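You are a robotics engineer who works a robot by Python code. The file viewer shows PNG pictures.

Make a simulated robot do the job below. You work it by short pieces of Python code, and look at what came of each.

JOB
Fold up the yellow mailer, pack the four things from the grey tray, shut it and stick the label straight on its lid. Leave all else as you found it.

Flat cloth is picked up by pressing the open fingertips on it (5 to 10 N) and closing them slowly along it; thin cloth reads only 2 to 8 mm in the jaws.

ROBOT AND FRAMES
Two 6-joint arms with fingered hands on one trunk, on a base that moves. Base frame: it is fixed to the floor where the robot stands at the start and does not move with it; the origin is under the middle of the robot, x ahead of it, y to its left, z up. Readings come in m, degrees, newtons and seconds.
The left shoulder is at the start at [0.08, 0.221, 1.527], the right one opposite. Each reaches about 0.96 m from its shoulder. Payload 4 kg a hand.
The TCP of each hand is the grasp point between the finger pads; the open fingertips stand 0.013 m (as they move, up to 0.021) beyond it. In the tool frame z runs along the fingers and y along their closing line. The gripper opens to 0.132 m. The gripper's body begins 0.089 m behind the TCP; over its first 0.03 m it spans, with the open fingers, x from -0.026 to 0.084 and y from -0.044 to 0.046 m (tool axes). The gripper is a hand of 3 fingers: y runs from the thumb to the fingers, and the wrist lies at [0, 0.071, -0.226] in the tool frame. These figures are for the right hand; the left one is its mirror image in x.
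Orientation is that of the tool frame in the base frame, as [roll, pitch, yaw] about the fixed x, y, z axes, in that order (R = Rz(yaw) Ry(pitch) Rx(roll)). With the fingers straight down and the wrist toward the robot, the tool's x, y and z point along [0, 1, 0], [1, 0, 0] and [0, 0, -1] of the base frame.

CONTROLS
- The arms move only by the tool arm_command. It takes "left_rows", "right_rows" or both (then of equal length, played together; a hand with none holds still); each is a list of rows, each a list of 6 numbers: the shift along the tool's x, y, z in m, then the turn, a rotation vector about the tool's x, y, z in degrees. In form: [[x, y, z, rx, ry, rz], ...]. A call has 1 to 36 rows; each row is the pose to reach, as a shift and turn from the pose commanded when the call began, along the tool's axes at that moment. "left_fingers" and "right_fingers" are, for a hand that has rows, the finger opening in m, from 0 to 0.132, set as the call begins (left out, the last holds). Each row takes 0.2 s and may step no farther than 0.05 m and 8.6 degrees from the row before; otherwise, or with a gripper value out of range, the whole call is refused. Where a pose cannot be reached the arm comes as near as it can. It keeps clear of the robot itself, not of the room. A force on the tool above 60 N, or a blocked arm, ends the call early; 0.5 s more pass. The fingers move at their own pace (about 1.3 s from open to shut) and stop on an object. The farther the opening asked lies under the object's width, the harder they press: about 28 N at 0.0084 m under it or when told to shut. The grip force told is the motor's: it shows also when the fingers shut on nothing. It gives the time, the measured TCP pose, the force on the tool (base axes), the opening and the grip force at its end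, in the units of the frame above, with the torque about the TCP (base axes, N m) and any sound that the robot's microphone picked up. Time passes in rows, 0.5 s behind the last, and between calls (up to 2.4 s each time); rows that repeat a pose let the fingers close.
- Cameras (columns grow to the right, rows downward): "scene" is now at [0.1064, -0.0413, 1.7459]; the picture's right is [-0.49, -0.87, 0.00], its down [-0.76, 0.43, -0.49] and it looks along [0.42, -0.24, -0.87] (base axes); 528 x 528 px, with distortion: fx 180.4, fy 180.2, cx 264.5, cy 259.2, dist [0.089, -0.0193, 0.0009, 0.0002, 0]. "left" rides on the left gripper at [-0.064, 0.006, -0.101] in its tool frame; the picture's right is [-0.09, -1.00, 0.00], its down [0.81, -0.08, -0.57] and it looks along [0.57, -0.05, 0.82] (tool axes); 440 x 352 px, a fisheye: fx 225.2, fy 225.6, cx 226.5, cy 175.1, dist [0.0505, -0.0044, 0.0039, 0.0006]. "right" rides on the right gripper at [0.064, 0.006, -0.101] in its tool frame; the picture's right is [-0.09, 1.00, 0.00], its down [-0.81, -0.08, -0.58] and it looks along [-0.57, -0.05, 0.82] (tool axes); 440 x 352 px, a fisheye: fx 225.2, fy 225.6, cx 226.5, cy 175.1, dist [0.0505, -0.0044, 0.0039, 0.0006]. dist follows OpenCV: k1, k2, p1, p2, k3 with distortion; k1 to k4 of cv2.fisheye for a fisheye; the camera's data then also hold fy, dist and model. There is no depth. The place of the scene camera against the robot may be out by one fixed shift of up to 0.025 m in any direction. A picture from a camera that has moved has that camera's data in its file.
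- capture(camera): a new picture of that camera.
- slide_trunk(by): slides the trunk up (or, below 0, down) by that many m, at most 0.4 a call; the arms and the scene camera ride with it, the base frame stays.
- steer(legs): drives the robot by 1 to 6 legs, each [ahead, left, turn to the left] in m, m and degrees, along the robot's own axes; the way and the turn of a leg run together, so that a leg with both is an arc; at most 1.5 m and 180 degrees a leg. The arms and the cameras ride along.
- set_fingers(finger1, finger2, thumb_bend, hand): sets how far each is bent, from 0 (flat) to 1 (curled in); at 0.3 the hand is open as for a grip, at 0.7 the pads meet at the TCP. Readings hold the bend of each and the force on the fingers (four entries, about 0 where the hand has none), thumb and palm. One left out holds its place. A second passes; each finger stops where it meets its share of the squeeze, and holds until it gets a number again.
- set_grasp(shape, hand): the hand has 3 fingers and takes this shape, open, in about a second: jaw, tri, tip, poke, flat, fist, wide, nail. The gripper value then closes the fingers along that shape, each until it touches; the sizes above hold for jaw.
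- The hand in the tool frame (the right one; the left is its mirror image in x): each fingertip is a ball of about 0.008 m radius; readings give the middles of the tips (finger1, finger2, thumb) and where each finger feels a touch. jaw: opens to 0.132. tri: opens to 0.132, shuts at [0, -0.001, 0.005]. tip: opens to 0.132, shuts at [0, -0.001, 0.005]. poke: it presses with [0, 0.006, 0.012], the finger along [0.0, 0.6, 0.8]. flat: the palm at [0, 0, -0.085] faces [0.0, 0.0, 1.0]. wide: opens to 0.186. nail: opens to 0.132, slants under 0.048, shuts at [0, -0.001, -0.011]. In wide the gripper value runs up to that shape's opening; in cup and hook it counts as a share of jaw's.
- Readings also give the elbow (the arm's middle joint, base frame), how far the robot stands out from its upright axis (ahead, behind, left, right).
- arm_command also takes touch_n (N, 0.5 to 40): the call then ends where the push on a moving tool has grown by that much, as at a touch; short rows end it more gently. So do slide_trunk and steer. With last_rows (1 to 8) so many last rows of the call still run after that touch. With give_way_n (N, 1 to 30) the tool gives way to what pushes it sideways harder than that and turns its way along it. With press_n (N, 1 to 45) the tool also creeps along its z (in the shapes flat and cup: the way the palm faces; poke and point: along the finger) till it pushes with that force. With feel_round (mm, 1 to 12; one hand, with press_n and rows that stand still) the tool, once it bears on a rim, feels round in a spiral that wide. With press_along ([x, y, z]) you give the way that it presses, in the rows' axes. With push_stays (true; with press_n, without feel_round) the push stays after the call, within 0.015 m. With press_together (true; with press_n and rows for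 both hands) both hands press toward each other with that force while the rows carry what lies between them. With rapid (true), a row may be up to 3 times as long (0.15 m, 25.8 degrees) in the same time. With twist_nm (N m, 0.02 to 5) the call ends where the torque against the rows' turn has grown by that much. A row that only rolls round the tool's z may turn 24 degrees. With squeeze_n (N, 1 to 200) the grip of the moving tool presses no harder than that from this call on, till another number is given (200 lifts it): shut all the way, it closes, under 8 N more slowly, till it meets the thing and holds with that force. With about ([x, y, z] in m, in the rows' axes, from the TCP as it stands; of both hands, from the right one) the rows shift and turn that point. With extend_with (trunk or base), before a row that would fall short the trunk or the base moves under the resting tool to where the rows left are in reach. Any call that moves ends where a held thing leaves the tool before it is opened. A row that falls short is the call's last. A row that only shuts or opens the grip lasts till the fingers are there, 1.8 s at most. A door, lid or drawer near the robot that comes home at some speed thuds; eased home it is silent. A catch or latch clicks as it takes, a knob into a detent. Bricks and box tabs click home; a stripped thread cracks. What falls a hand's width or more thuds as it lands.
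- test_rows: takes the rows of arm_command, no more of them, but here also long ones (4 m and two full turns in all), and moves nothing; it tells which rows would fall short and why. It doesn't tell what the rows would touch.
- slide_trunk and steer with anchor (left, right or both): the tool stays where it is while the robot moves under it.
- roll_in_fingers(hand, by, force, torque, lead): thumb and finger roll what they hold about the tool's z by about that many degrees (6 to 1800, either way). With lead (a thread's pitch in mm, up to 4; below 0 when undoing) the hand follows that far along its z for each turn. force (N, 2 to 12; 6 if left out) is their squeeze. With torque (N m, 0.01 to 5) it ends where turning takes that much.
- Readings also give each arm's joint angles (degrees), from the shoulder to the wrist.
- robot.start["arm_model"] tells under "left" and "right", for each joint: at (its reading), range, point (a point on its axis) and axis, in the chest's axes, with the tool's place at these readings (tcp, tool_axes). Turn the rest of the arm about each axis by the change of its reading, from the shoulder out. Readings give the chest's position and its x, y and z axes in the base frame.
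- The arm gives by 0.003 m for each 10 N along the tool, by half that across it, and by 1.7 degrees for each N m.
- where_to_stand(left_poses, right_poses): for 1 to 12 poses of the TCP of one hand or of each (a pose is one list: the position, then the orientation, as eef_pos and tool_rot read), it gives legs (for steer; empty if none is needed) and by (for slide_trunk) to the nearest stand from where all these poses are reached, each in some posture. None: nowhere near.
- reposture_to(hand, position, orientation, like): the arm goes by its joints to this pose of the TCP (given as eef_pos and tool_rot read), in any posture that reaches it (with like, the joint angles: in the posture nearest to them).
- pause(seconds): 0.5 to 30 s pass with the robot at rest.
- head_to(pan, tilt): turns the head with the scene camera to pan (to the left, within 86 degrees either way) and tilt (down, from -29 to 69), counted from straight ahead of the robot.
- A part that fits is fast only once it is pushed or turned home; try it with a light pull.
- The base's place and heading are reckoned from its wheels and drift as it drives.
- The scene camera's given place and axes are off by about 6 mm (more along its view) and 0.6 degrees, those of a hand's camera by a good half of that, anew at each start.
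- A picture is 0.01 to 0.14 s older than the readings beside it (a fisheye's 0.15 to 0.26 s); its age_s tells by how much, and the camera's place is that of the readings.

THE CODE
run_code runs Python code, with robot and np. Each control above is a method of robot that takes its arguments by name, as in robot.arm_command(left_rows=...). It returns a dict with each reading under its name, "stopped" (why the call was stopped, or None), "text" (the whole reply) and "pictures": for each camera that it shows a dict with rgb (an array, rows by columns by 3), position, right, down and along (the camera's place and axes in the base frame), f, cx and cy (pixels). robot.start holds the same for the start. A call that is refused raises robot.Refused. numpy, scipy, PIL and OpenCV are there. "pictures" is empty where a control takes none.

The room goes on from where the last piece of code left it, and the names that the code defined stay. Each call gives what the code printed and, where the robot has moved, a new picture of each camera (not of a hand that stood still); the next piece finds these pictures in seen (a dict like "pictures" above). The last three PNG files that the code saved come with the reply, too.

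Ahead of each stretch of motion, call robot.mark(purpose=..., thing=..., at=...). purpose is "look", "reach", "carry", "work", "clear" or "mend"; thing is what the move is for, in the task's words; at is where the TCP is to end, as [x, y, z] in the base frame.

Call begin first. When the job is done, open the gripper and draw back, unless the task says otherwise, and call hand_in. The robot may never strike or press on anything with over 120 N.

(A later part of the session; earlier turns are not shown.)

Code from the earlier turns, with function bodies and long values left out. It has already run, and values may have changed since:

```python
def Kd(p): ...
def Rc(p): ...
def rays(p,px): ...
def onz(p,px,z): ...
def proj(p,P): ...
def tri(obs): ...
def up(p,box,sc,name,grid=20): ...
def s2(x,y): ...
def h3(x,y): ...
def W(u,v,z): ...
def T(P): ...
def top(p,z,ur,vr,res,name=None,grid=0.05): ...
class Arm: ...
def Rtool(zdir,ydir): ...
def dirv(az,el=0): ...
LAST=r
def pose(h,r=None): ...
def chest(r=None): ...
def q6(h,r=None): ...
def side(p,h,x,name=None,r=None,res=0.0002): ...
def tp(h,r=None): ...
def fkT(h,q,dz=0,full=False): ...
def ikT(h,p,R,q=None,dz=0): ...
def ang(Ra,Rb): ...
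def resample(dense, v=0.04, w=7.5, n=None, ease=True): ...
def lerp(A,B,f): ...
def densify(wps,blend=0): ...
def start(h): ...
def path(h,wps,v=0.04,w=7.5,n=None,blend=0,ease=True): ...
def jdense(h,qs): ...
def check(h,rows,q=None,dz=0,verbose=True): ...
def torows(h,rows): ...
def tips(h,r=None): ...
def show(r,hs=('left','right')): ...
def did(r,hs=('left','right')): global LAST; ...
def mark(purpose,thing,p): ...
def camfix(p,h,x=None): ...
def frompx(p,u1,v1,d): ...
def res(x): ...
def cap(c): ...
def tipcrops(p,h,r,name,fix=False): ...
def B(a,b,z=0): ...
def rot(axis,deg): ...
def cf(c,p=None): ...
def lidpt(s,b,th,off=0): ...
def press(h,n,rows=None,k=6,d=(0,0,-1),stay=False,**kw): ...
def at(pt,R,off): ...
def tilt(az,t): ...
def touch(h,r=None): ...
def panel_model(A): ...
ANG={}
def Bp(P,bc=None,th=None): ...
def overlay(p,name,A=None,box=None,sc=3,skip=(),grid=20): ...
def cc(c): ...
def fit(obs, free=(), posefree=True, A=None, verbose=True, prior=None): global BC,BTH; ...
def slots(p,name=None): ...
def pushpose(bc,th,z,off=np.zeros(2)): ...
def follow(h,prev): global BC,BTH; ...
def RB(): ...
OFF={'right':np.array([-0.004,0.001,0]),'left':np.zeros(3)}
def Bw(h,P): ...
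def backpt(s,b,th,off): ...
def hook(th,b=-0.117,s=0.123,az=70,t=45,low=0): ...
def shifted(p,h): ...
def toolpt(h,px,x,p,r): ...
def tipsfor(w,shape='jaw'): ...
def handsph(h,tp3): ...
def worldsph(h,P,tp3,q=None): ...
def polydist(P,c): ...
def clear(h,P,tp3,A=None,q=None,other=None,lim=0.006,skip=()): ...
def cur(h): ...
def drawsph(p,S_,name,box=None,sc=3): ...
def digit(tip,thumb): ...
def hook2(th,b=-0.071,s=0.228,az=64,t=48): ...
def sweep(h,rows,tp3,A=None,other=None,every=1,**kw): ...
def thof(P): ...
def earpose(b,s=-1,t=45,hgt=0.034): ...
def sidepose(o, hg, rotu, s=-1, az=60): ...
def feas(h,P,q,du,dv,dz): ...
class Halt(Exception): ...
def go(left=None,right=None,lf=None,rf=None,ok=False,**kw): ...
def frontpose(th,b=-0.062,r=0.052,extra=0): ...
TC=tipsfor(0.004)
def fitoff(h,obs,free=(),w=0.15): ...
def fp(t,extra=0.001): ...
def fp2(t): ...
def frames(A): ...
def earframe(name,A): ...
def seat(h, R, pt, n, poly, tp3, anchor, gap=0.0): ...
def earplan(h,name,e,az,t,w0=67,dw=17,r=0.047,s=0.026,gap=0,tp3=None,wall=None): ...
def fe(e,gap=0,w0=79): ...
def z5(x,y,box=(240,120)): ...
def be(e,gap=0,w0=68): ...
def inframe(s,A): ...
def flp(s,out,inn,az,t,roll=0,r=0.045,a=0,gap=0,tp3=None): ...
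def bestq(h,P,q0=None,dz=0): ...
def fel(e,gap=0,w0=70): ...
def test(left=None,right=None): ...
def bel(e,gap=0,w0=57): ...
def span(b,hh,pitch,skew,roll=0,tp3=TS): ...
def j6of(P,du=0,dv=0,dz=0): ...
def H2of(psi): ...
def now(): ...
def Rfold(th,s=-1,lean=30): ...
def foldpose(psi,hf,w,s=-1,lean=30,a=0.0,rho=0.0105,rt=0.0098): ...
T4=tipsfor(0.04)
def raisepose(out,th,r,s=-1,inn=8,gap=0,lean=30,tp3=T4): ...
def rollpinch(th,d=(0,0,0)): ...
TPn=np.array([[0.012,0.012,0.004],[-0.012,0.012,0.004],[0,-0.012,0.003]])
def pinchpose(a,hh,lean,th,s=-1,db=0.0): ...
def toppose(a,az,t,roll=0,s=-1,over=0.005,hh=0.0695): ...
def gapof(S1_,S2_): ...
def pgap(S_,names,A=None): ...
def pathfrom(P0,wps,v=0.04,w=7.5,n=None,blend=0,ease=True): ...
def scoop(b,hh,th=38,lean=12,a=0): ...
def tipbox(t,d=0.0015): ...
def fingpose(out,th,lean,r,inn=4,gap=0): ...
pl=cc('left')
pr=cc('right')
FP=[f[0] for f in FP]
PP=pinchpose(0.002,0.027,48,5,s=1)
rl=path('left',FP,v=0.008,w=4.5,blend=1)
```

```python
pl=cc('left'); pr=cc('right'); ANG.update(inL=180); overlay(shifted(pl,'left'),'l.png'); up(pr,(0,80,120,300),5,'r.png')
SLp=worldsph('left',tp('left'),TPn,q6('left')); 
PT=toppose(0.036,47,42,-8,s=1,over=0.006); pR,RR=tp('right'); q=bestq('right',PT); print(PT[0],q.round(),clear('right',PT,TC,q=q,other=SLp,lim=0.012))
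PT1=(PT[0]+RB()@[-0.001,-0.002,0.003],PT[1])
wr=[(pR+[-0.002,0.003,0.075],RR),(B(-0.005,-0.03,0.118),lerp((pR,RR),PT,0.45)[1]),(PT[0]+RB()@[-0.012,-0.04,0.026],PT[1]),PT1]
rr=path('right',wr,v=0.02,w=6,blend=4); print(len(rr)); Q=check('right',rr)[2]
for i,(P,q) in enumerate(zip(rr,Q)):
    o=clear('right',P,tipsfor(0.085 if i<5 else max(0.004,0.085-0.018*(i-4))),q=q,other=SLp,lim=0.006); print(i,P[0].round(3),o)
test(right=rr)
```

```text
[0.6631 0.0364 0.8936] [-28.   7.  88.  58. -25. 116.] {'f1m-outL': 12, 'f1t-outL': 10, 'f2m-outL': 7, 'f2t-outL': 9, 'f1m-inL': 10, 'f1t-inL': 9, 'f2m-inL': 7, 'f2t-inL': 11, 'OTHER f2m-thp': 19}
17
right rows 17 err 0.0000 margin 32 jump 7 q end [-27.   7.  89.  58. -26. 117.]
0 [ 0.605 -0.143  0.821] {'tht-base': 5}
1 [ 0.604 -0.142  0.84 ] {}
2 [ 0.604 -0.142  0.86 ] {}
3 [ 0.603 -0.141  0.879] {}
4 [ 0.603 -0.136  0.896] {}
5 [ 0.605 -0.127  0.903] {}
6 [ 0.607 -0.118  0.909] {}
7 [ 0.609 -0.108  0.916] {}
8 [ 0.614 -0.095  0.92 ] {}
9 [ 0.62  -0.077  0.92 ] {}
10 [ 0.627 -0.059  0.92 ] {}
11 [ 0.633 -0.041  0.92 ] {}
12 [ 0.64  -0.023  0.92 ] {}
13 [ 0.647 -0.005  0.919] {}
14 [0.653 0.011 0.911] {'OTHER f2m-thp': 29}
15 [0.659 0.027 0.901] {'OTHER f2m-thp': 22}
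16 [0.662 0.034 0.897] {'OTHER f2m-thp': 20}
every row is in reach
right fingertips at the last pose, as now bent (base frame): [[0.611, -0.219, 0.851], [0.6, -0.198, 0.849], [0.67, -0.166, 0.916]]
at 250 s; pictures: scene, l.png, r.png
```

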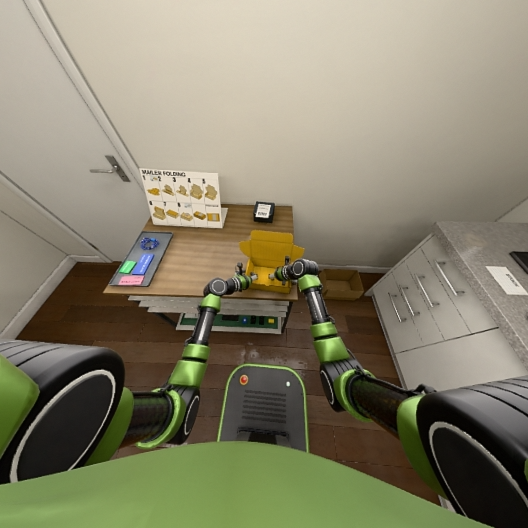

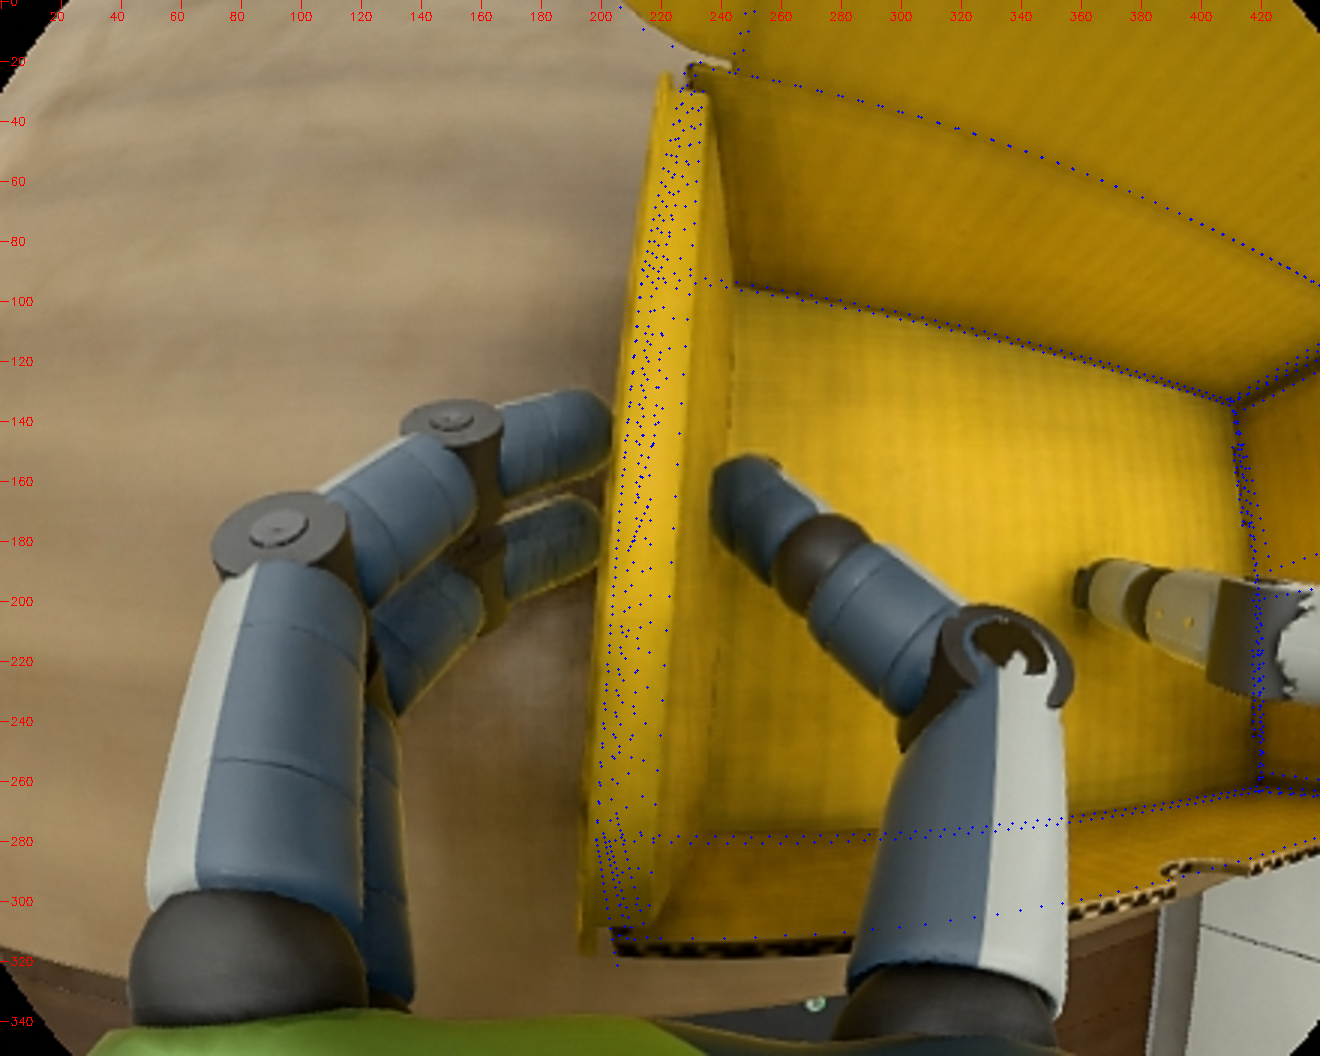

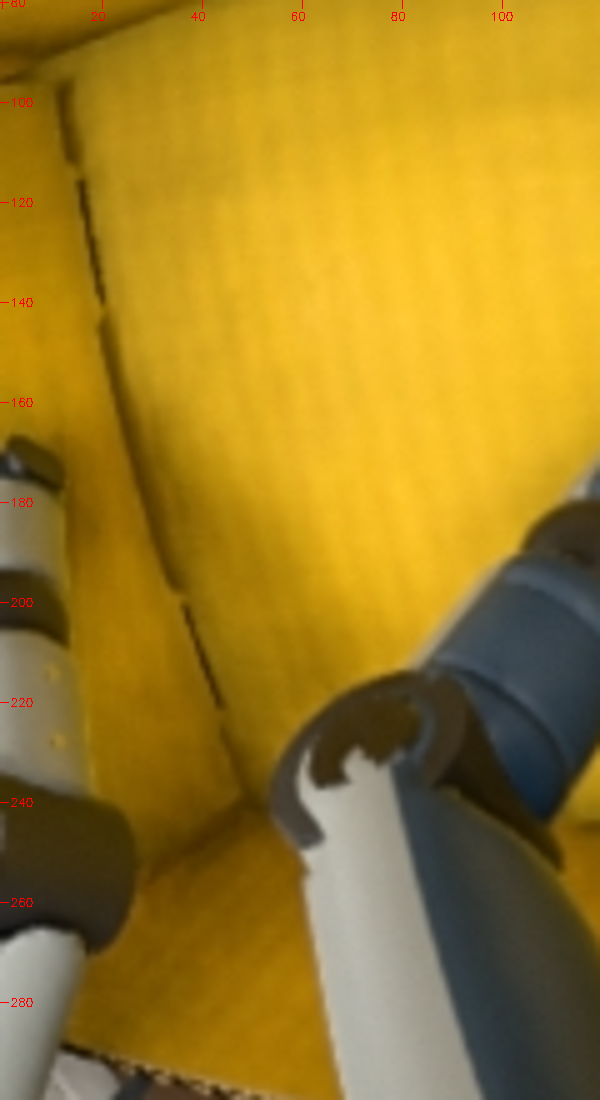

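```python
pL,RL=tp('left'); P2=(pL+[0,-0.001,0.002],RL)
go(left=[P2]*5,lf=0.0,squeeze_n=20,ok=True); print(touch('left'))
```

```text
t 250.8 stopped: None
  > left joints allow a turn about the tool's z of: [270.0, -60.0]
  left p [0.6263 0.032  0.833 ] z [ 0.73 -0.12 -0.67] y [ 0.08  0.99 -0.08] F [ 0.  -2.4  0.4] w 0.0186 ff [6.2, 6.2, 0.0, 0.0, 14.6, 0.1] q [ -2. -10. 100.  56. -57.  55.]
     tips [[0.6372, 0.0444, 0.8384], [0.6221, 0.0453, 0.8209], [0.6259, 0.0167, 0.8326]]
[([0.6369, 0.0386, 0.8381], [-0.011, 0.0071, 0.0036]), ([0.6214, 0.0403, 0.8205], [0.0125, 0.0089, 0.0039]), ([0.6272, 0.0224, 0.831], [0.0009, -0.0093, 0.0031])]
at 251 s; pictures: scene, left
```

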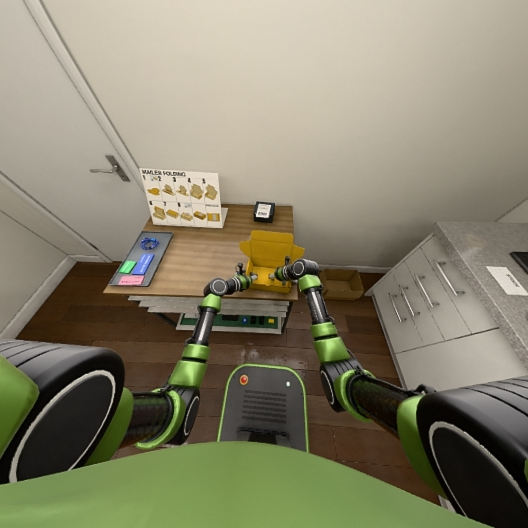

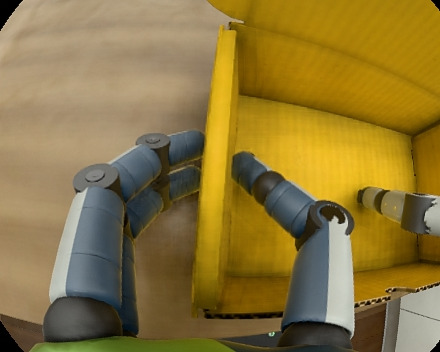

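```python
pl=cc('left'); pr=cc('right'); up(pl,None,3,'l.png'); up(pr,(0,80,120,300),5,'r.png');
```

```text
at 252 s; pictures: l.png, r.png
```

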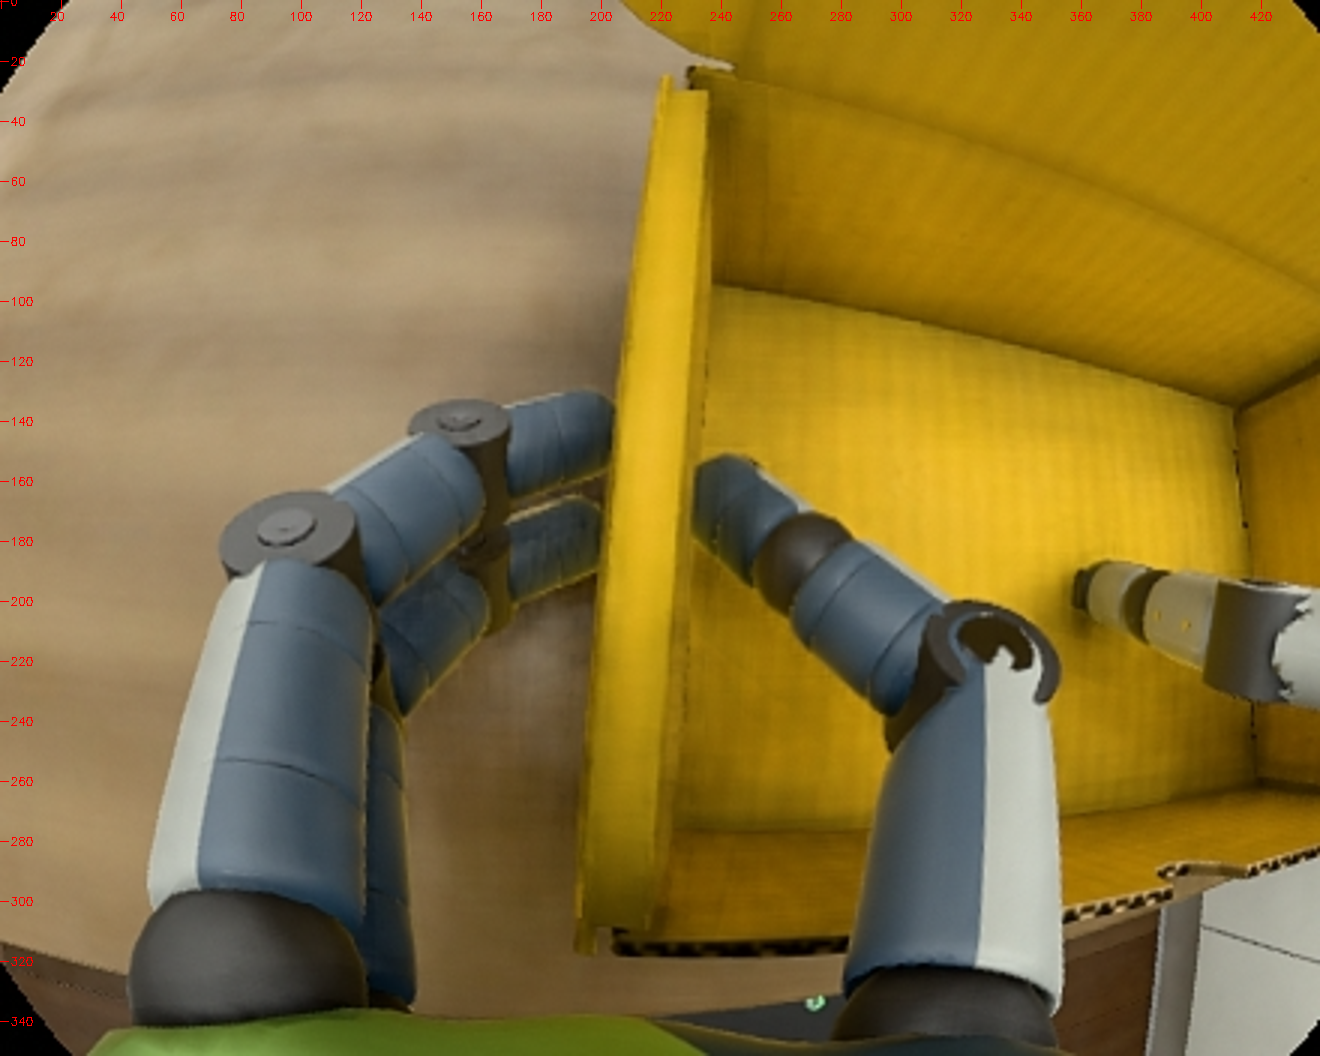

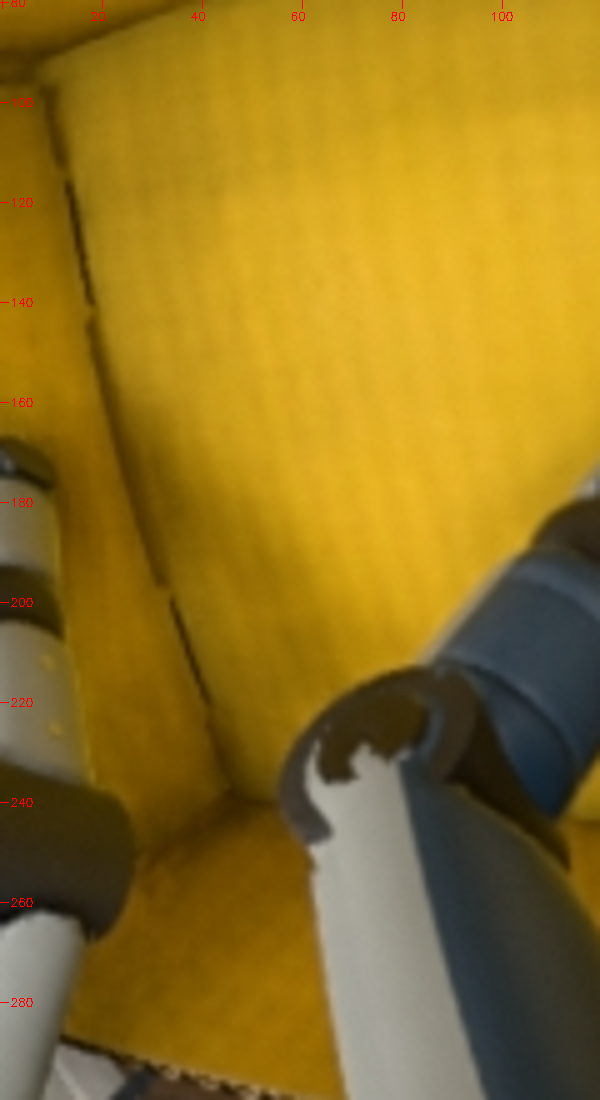

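```python
pL,RL=tp('left'); cF=pL+RL@[0,0.008,0.004]
def rollL(t,d): M=rot(RB()[:,0],-t); return (cF+M@(pL-cF)+d,M@RL)
rl=[rollL(t,[0,0.0005,0.0003]) for t in (1.5,3.5,5.5,7,7,7,7)]
go(left=rl,lf=0.0,squeeze_n=28,ok=True); print(touch('left'))
```

```text
t 253.2 stopped: None
  > left joints allow a turn about the tool's z of: [270.0, -60.0]
  left p [0.6264 0.0333 0.8346] z [ 0.72 -0.2  -0.66] y [ 0.08  0.98 -0.2 ] F [-0.   0.9  0.3] w 0.0128 ff [10.0, 12.9, 0.1, 0.0, 21.4, 0.0] q [  1.  -9.  98.  64. -59.  52.]
     tips [[0.6364, 0.0423, 0.8399], [0.6224, 0.0443, 0.8216], [0.6267, 0.0232, 0.8353]]
[([0.6362, 0.0378, 0.8403], [-0.0112, 0.004, 0.0024]), ([0.6231, 0.0387, 0.8217], [0.0111, 0.0076, 0.0051]), ([0.6277, 0.0288, 0.8356], [-0.0012, -0.0045, 0.0011])]
at 253 s; pictures: scene, left
```

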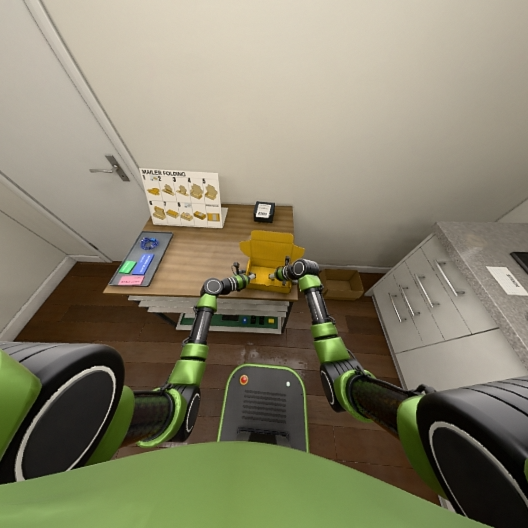

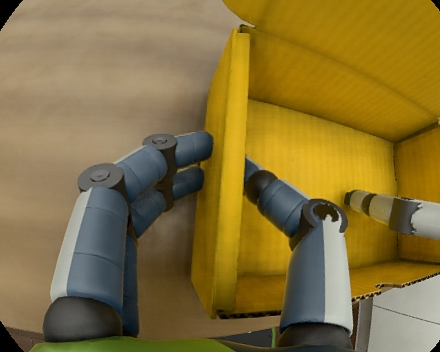

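```python
pl=cc('left'); pr=cc('right'); up(pl,None,3,'l.png'); up(pr,(0,80,120,300),5,'r.png');
```

```text
at 253 s; pictures: l.png, r.png
```

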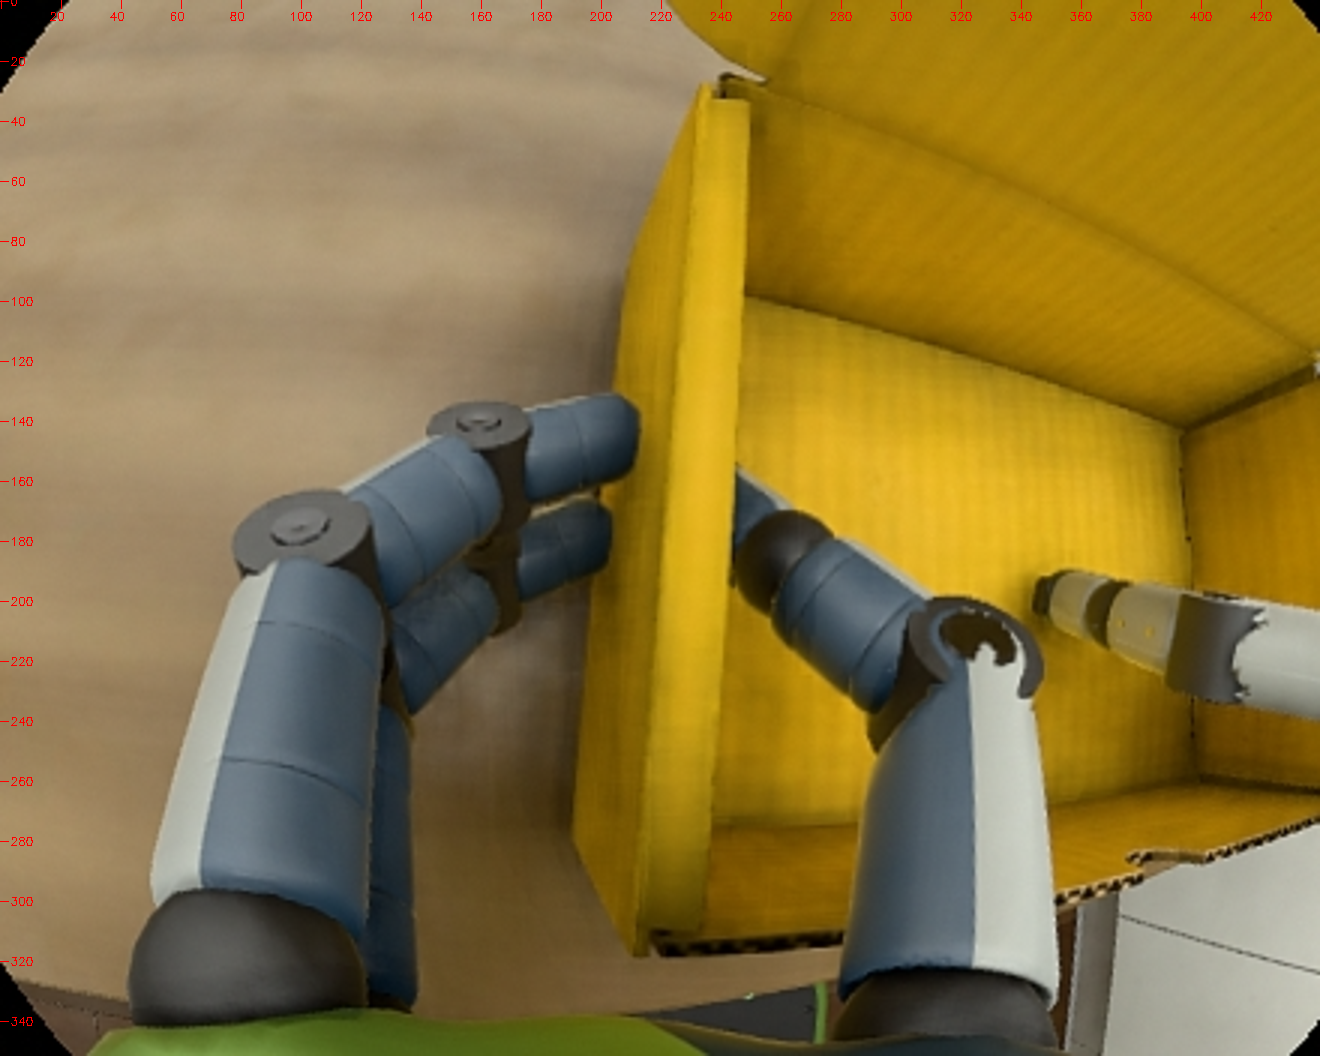

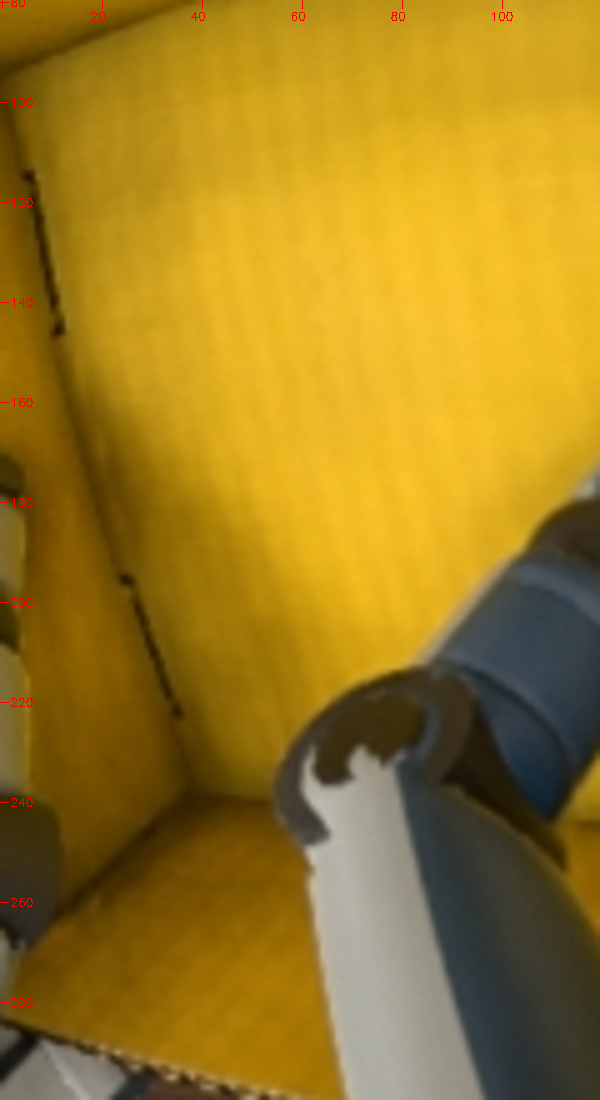

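```python
SLp=worldsph('left',tp('left'),TPn,q6('left')); pR,RR=tp('right')
PT=toppose(0.036,48,42,-8,s=1,over=0.007); PT1=(PT[0]+RB()@[-0.001,-0.002,0.002],PT[1])
print(clear('right',PT1,TC,q=bestq('right',PT1),other=SLp,lim=0.012))
mark('reach','top of the left side wall',PT1[0])
go(right=[(pR+[0,-0.001,0.006],RR),(pR+[0,-0.001,0.02],RR)],ok=True)
go(right=path('right',[(pR+[-0.002,0.002,0.08],RR)],n=3),ok=True)
wr=[(B(-0.005,-0.03,0.118),lerp((pR,RR),PT,0.45)[1]),(PT[0]+RB()@[-0.012,-0.04,0.026],PT[1]),PT1]
rr=path('right',wr,v=0.02,w=6,blend=4)
go(right=rr,left=[start('left')]*len(rr),rf=0.004,lf=0.0,squeeze_n=12,ok=True)
```

```text
{'f2m-outL': 9, 'f2t-outL': 10, 'f1t-inL': 12, 'f2m-inL': 9, 'f2t-inL': 12, 'OTHER f2m-thp': 14}
t 254.2 stopped: None
  > right joints allow a turn about the tool's z of: [60.0, -60.0]
  right p [ 0.6029 -0.1438  0.8317] z [ 0.27 -0.06 -0.96] y [-0.07 -1.    0.04] F [ 0.2  0.7 -0.2] w 0.0879 ff [0.1, 0.0, 0.0, 0.0, 0.1, 0.0] q [-15.   4.  98.  32. -78. 101.]
     tips [[0.6119, -0.1944, 0.8321], [0.5896, -0.1944, 0.8248], [0.6079, -0.0919, 0.8239]]
t 255.5 stopped: None
  > right joints allow a turn about the tool's z of: [60.0, -40.0]
  right p [ 0.6037 -0.1401  0.8985] z [ 0.28 -0.03 -0.96] y [-0.07 -1.    0.01] F [-0.3 -0.1  0.3] w 0.0879 ff [0.0, 0.1, 0.0, 0.0, 0.0, 0.0] q [-14.   6. 106.  33. -85. 106.]
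     tips [[0.6127, -0.1907, 0.8975], [0.5904, -0.1905, 0.8899], [0.6088, -0.088, 0.8923]]
t 259.6 stopped: None
  > left joints allow a turn about the tool's z of: [270.0, -60.0]
  > right joints allow a turn about the tool's z of: [10.0, -320.0]
  left p [0.6245 0.0334 0.8354] z [ 0.72 -0.2  -0.66] y [ 0.08  0.98 -0.2 ] F [-0.1  1.   0.2] w 0.0122 ff [2.2, 3.1, 0.1, 0.0, 5.4, 0.0] q [  1. -10.  99.  65. -59.  52.]
     tips [[0.6345, 0.0424, 0.8407], [0.6201, 0.0433, 0.821], [0.6246, 0.02, 0.8361]]
  right p [0.6612 0.0351 0.8971] z [ 0.49  0.46 -0.74] y [-0.44 -0.61 -0.66] F [ 0.3 -0.3  1.1] w 0.0048 ff [0.0, 0.0, 0.0, 0.0, 0.0, 0.1] q [-27.   6.  90.  60. -27. 114.]
     tips [[0.6679, 0.0236, 0.8878], [0.6502, 0.0397, 0.8851], [0.6684, 0.0442, 0.9012]]
at 260 s; pictures: scene, right
```

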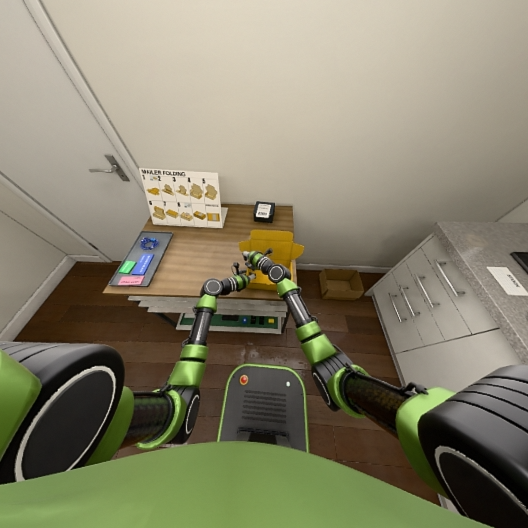

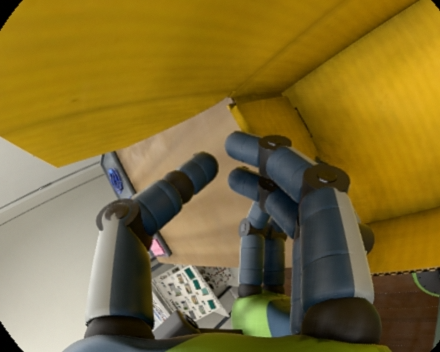

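```python
pl=cc('left'); pr=cc('right'); overlay(shifted(pl,'left'),'l.png'); overlay(shifted(pr,'right'),'r.png'); print(touch('left'),B(0.02,0.1005,0.068)+OFF['right'])
```

```text
[([0.635, 0.0365, 0.8404], [-0.0111, 0.0029, 0.0037]), ([0.6207, 0.0371, 0.8214], [0.0124, 0.0062, 0.0058]), ([0.626, 0.0272, 0.8356], [-0.0006, -0.0059, 0.0022])] [0.6444 0.0279 0.8701]
at 260 s; pictures: l.png, r.png
```

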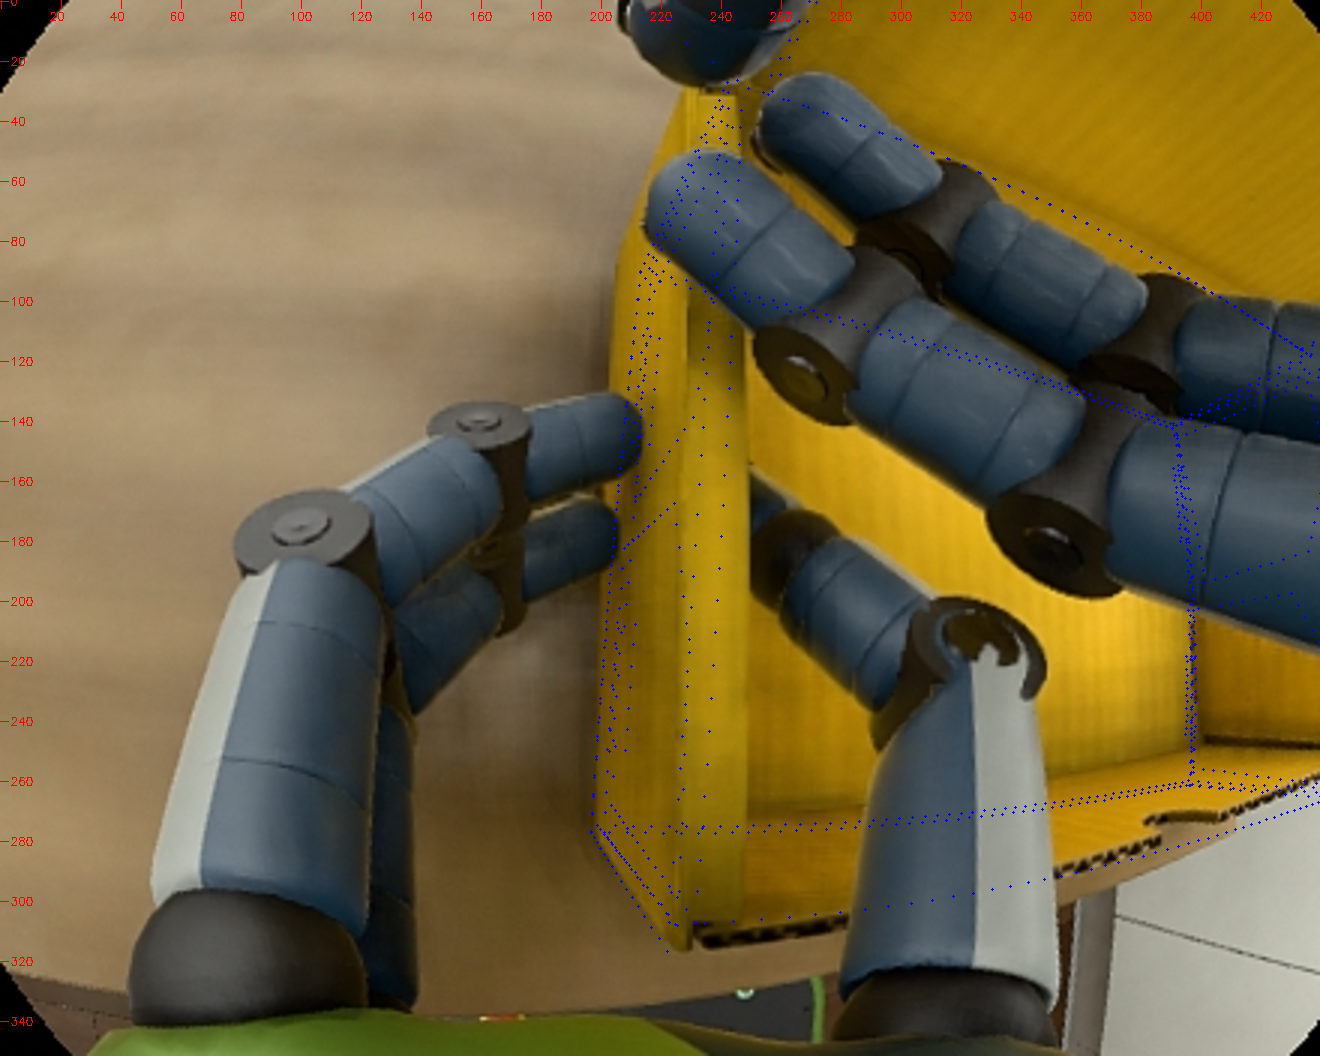

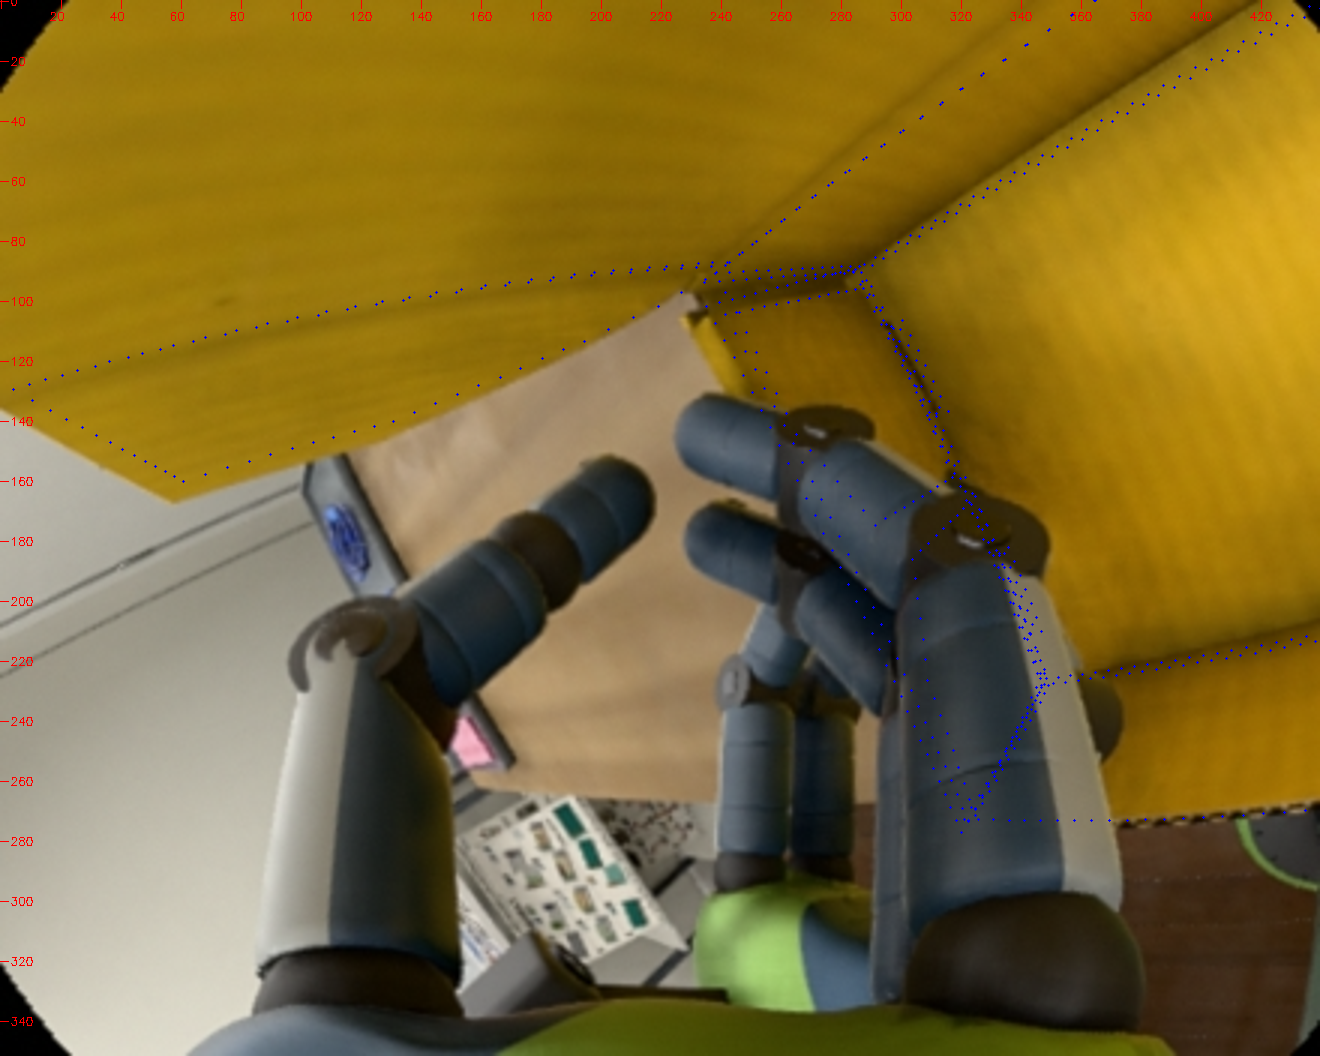

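```python
mark('work','tabs of the left side wall',tp('right')[0]+[0,0,-0.014])
r=press('right',16,k=8,ok=True); show(LAST,('left',)); print(touch('right'))
```

```text
t 261.9 stopped: None
  > right joints allow a turn about the tool's z of: [10.0, -320.0]
  > heard: click, click
  right p [0.66   0.0336 0.8822] z [ 0.49  0.46 -0.74] y [-0.44 -0.6  -0.67] F [-4.9 -2.2 19.7] w 0.0037 ff [5.1, 15.2, 0.0, 0.1, 0.0, 0.0] q [-27.   6.  87.  64. -26. 109.]
     tips [[0.6667, 0.0221, 0.8728], [0.6509, 0.0401, 0.8745], [0.6673, 0.0426, 0.8863]]
t 261.9 stopped: None
  > right joints allow a turn about the tool's z of: [10.0, -320.0]
  > heard: click, click
  left p [0.6242 0.0335 0.835 ] z [ 0.72 -0.2  -0.66] y [ 0.08  0.98 -0.2 ] F [ 0.9  0.  -0.1] w 0.0103 ff [2.7, 3.2, 0.1, 0.0, 5.1, 0.0] q [  1.  -9.  98.  65. -59.  52.]
     tips [[0.6358, 0.0441, 0.8405], [0.6212, 0.0436, 0.8218], [0.6259, 0.0211, 0.8353]]
[([0.6678, 0.0288, 0.8665], [0.0075, 0.0099, 0.0132]), ([0.6428, 0.0294, 0.866], [-0.0117, 0.0209, 0.0017]), None]
at 262 s; pictures: scene, right
```

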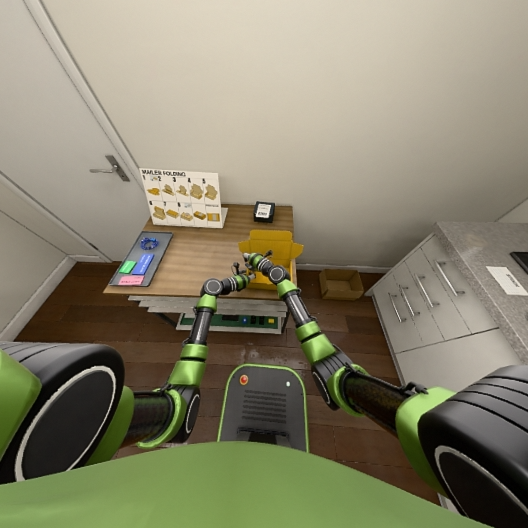

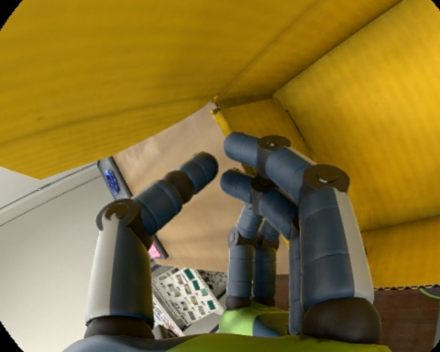

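```python
pR,RR=tp('right'); SB=(np.array([0.585,-0.24,0.965]),RB()@tilt(68,48))
wr=[(pR+[-0.008,-0.025,0.035],RR),(np.array([0.61,-0.1,0.955]),lerp((pR,RR),SB,0.4)[1]),SB]
rr=path('right',[(pR+[-0.002,-0.004,0.018],RR)]+wr,v=0.032,w=6,blend=3); print(len(rr))
sweep('right',rr,TC,other=cur('left'),lim=0.006); test(right=rr)
```

```text
11
right rows 11 err 0.0000 margin 30 jump 7 q end [ 20.   0. 104.  87. -85. 105.]
    0 {'f2m-outL': 5, 'f2t-outL': 6, 'f2m-inL': 5, 'OTHER f2m-thp': 12}
    1 {'OTHER f2m-thp': 28}
every row is in reach
right fingertips at the last pose, as now bent (base frame): [[0.475, -0.434, 0.951], [0.459, -0.415, 0.955], [0.476, -0.416, 0.967]]
at 262 s; pictures: scene
```

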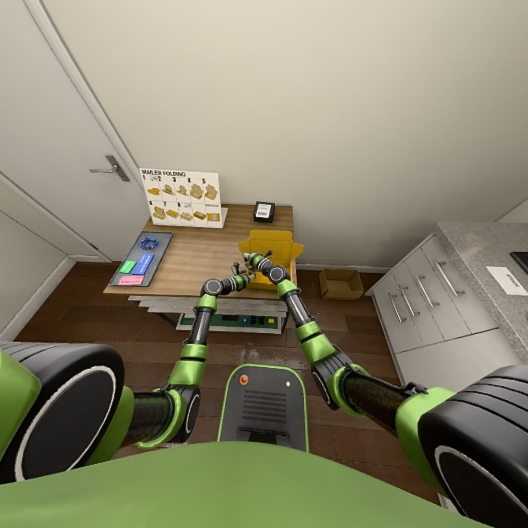

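```python
mark('clear','top of the left side wall',SB[0]); go(right=rr,ok=True)
pL0=tp('left')[0]
mark('carry','mailer',pL0+[0.068,0.225,0])
did(robot.steer(legs=[[0.059,0.227,0]])); print(LAST['robot x, y, heading'], tp('left')[0]-pL0)
```

```text
t 264.9 stopped: None
  > right joints allow a turn about the tool's z of: [60.0, -50.0]
  right p [ 0.5843 -0.2389  0.9623] z [ 0.33  0.67 -0.67] y [-0.3  -0.6  -0.74] F [-0.5  0.4 -0.9] w 0.0045 ff [0.1, 0.0, 0.1, 0.1, 0.0, 0.0] q [ 20.  -0. 104.  87. -86. 104.]
     tips [[0.5934, -0.247, 0.9514], [0.5728, -0.2357, 0.9512], [0.5893, -0.229, 0.9676]]
t 267.2 stopped: None
  left p [0.6922 0.2596 0.8343] z [ 0.72 -0.2  -0.66] y [ 0.08  0.98 -0.2 ] F [-1.2 -1.2 -0.3] w 0.0096 ff [2.9, 3.0, 0.0, 0.0, 6.0, 0.0] q [  1. -10.  99.  65. -59.  52.]
     tips [[0.7033, 0.2687, 0.8385], [0.6883, 0.2695, 0.8206], [0.6935, 0.2461, 0.8339]]
  right p [ 0.6522 -0.0125  0.9623] z [ 0.33  0.66 -0.67] y [-0.3  -0.6  -0.74] F [-0.7 -0.4  0.1] w 0.0045 ff [0.0, 0.0, 0.0, 0.1, 0.0, 0.1] q [ 20.  -0. 104.  87. -86. 104.]
     tips [[0.6612, -0.0206, 0.9515], [0.6407, -0.0093, 0.9511], [0.6571, -0.0025, 0.9676]]
[0.1757, 0.1037, -21.3] [ 0.0678  0.2264 -0.0014]
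at 267 s; pictures: scene, right, left
```

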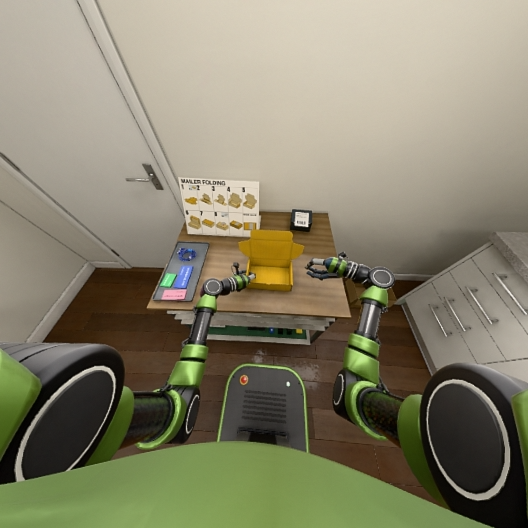

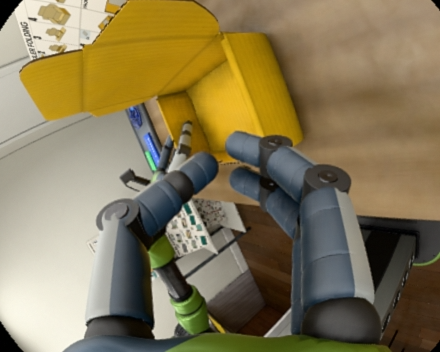

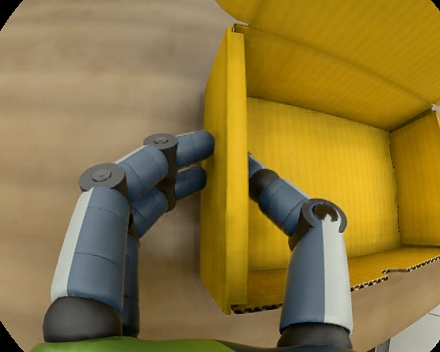

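```python
pl=cc('left'); pr=cc('right'); ps=cc('scene'); up(ps,(130,170,340,330),6,'s.png'); top(ps,0.81,(0.5,0.98),(0.45,0.76),0.0005,'t.png'); up(pr,None,3,'r.png');
```

```text
at 267 s; pictures: s.png, t.png, r.png
```

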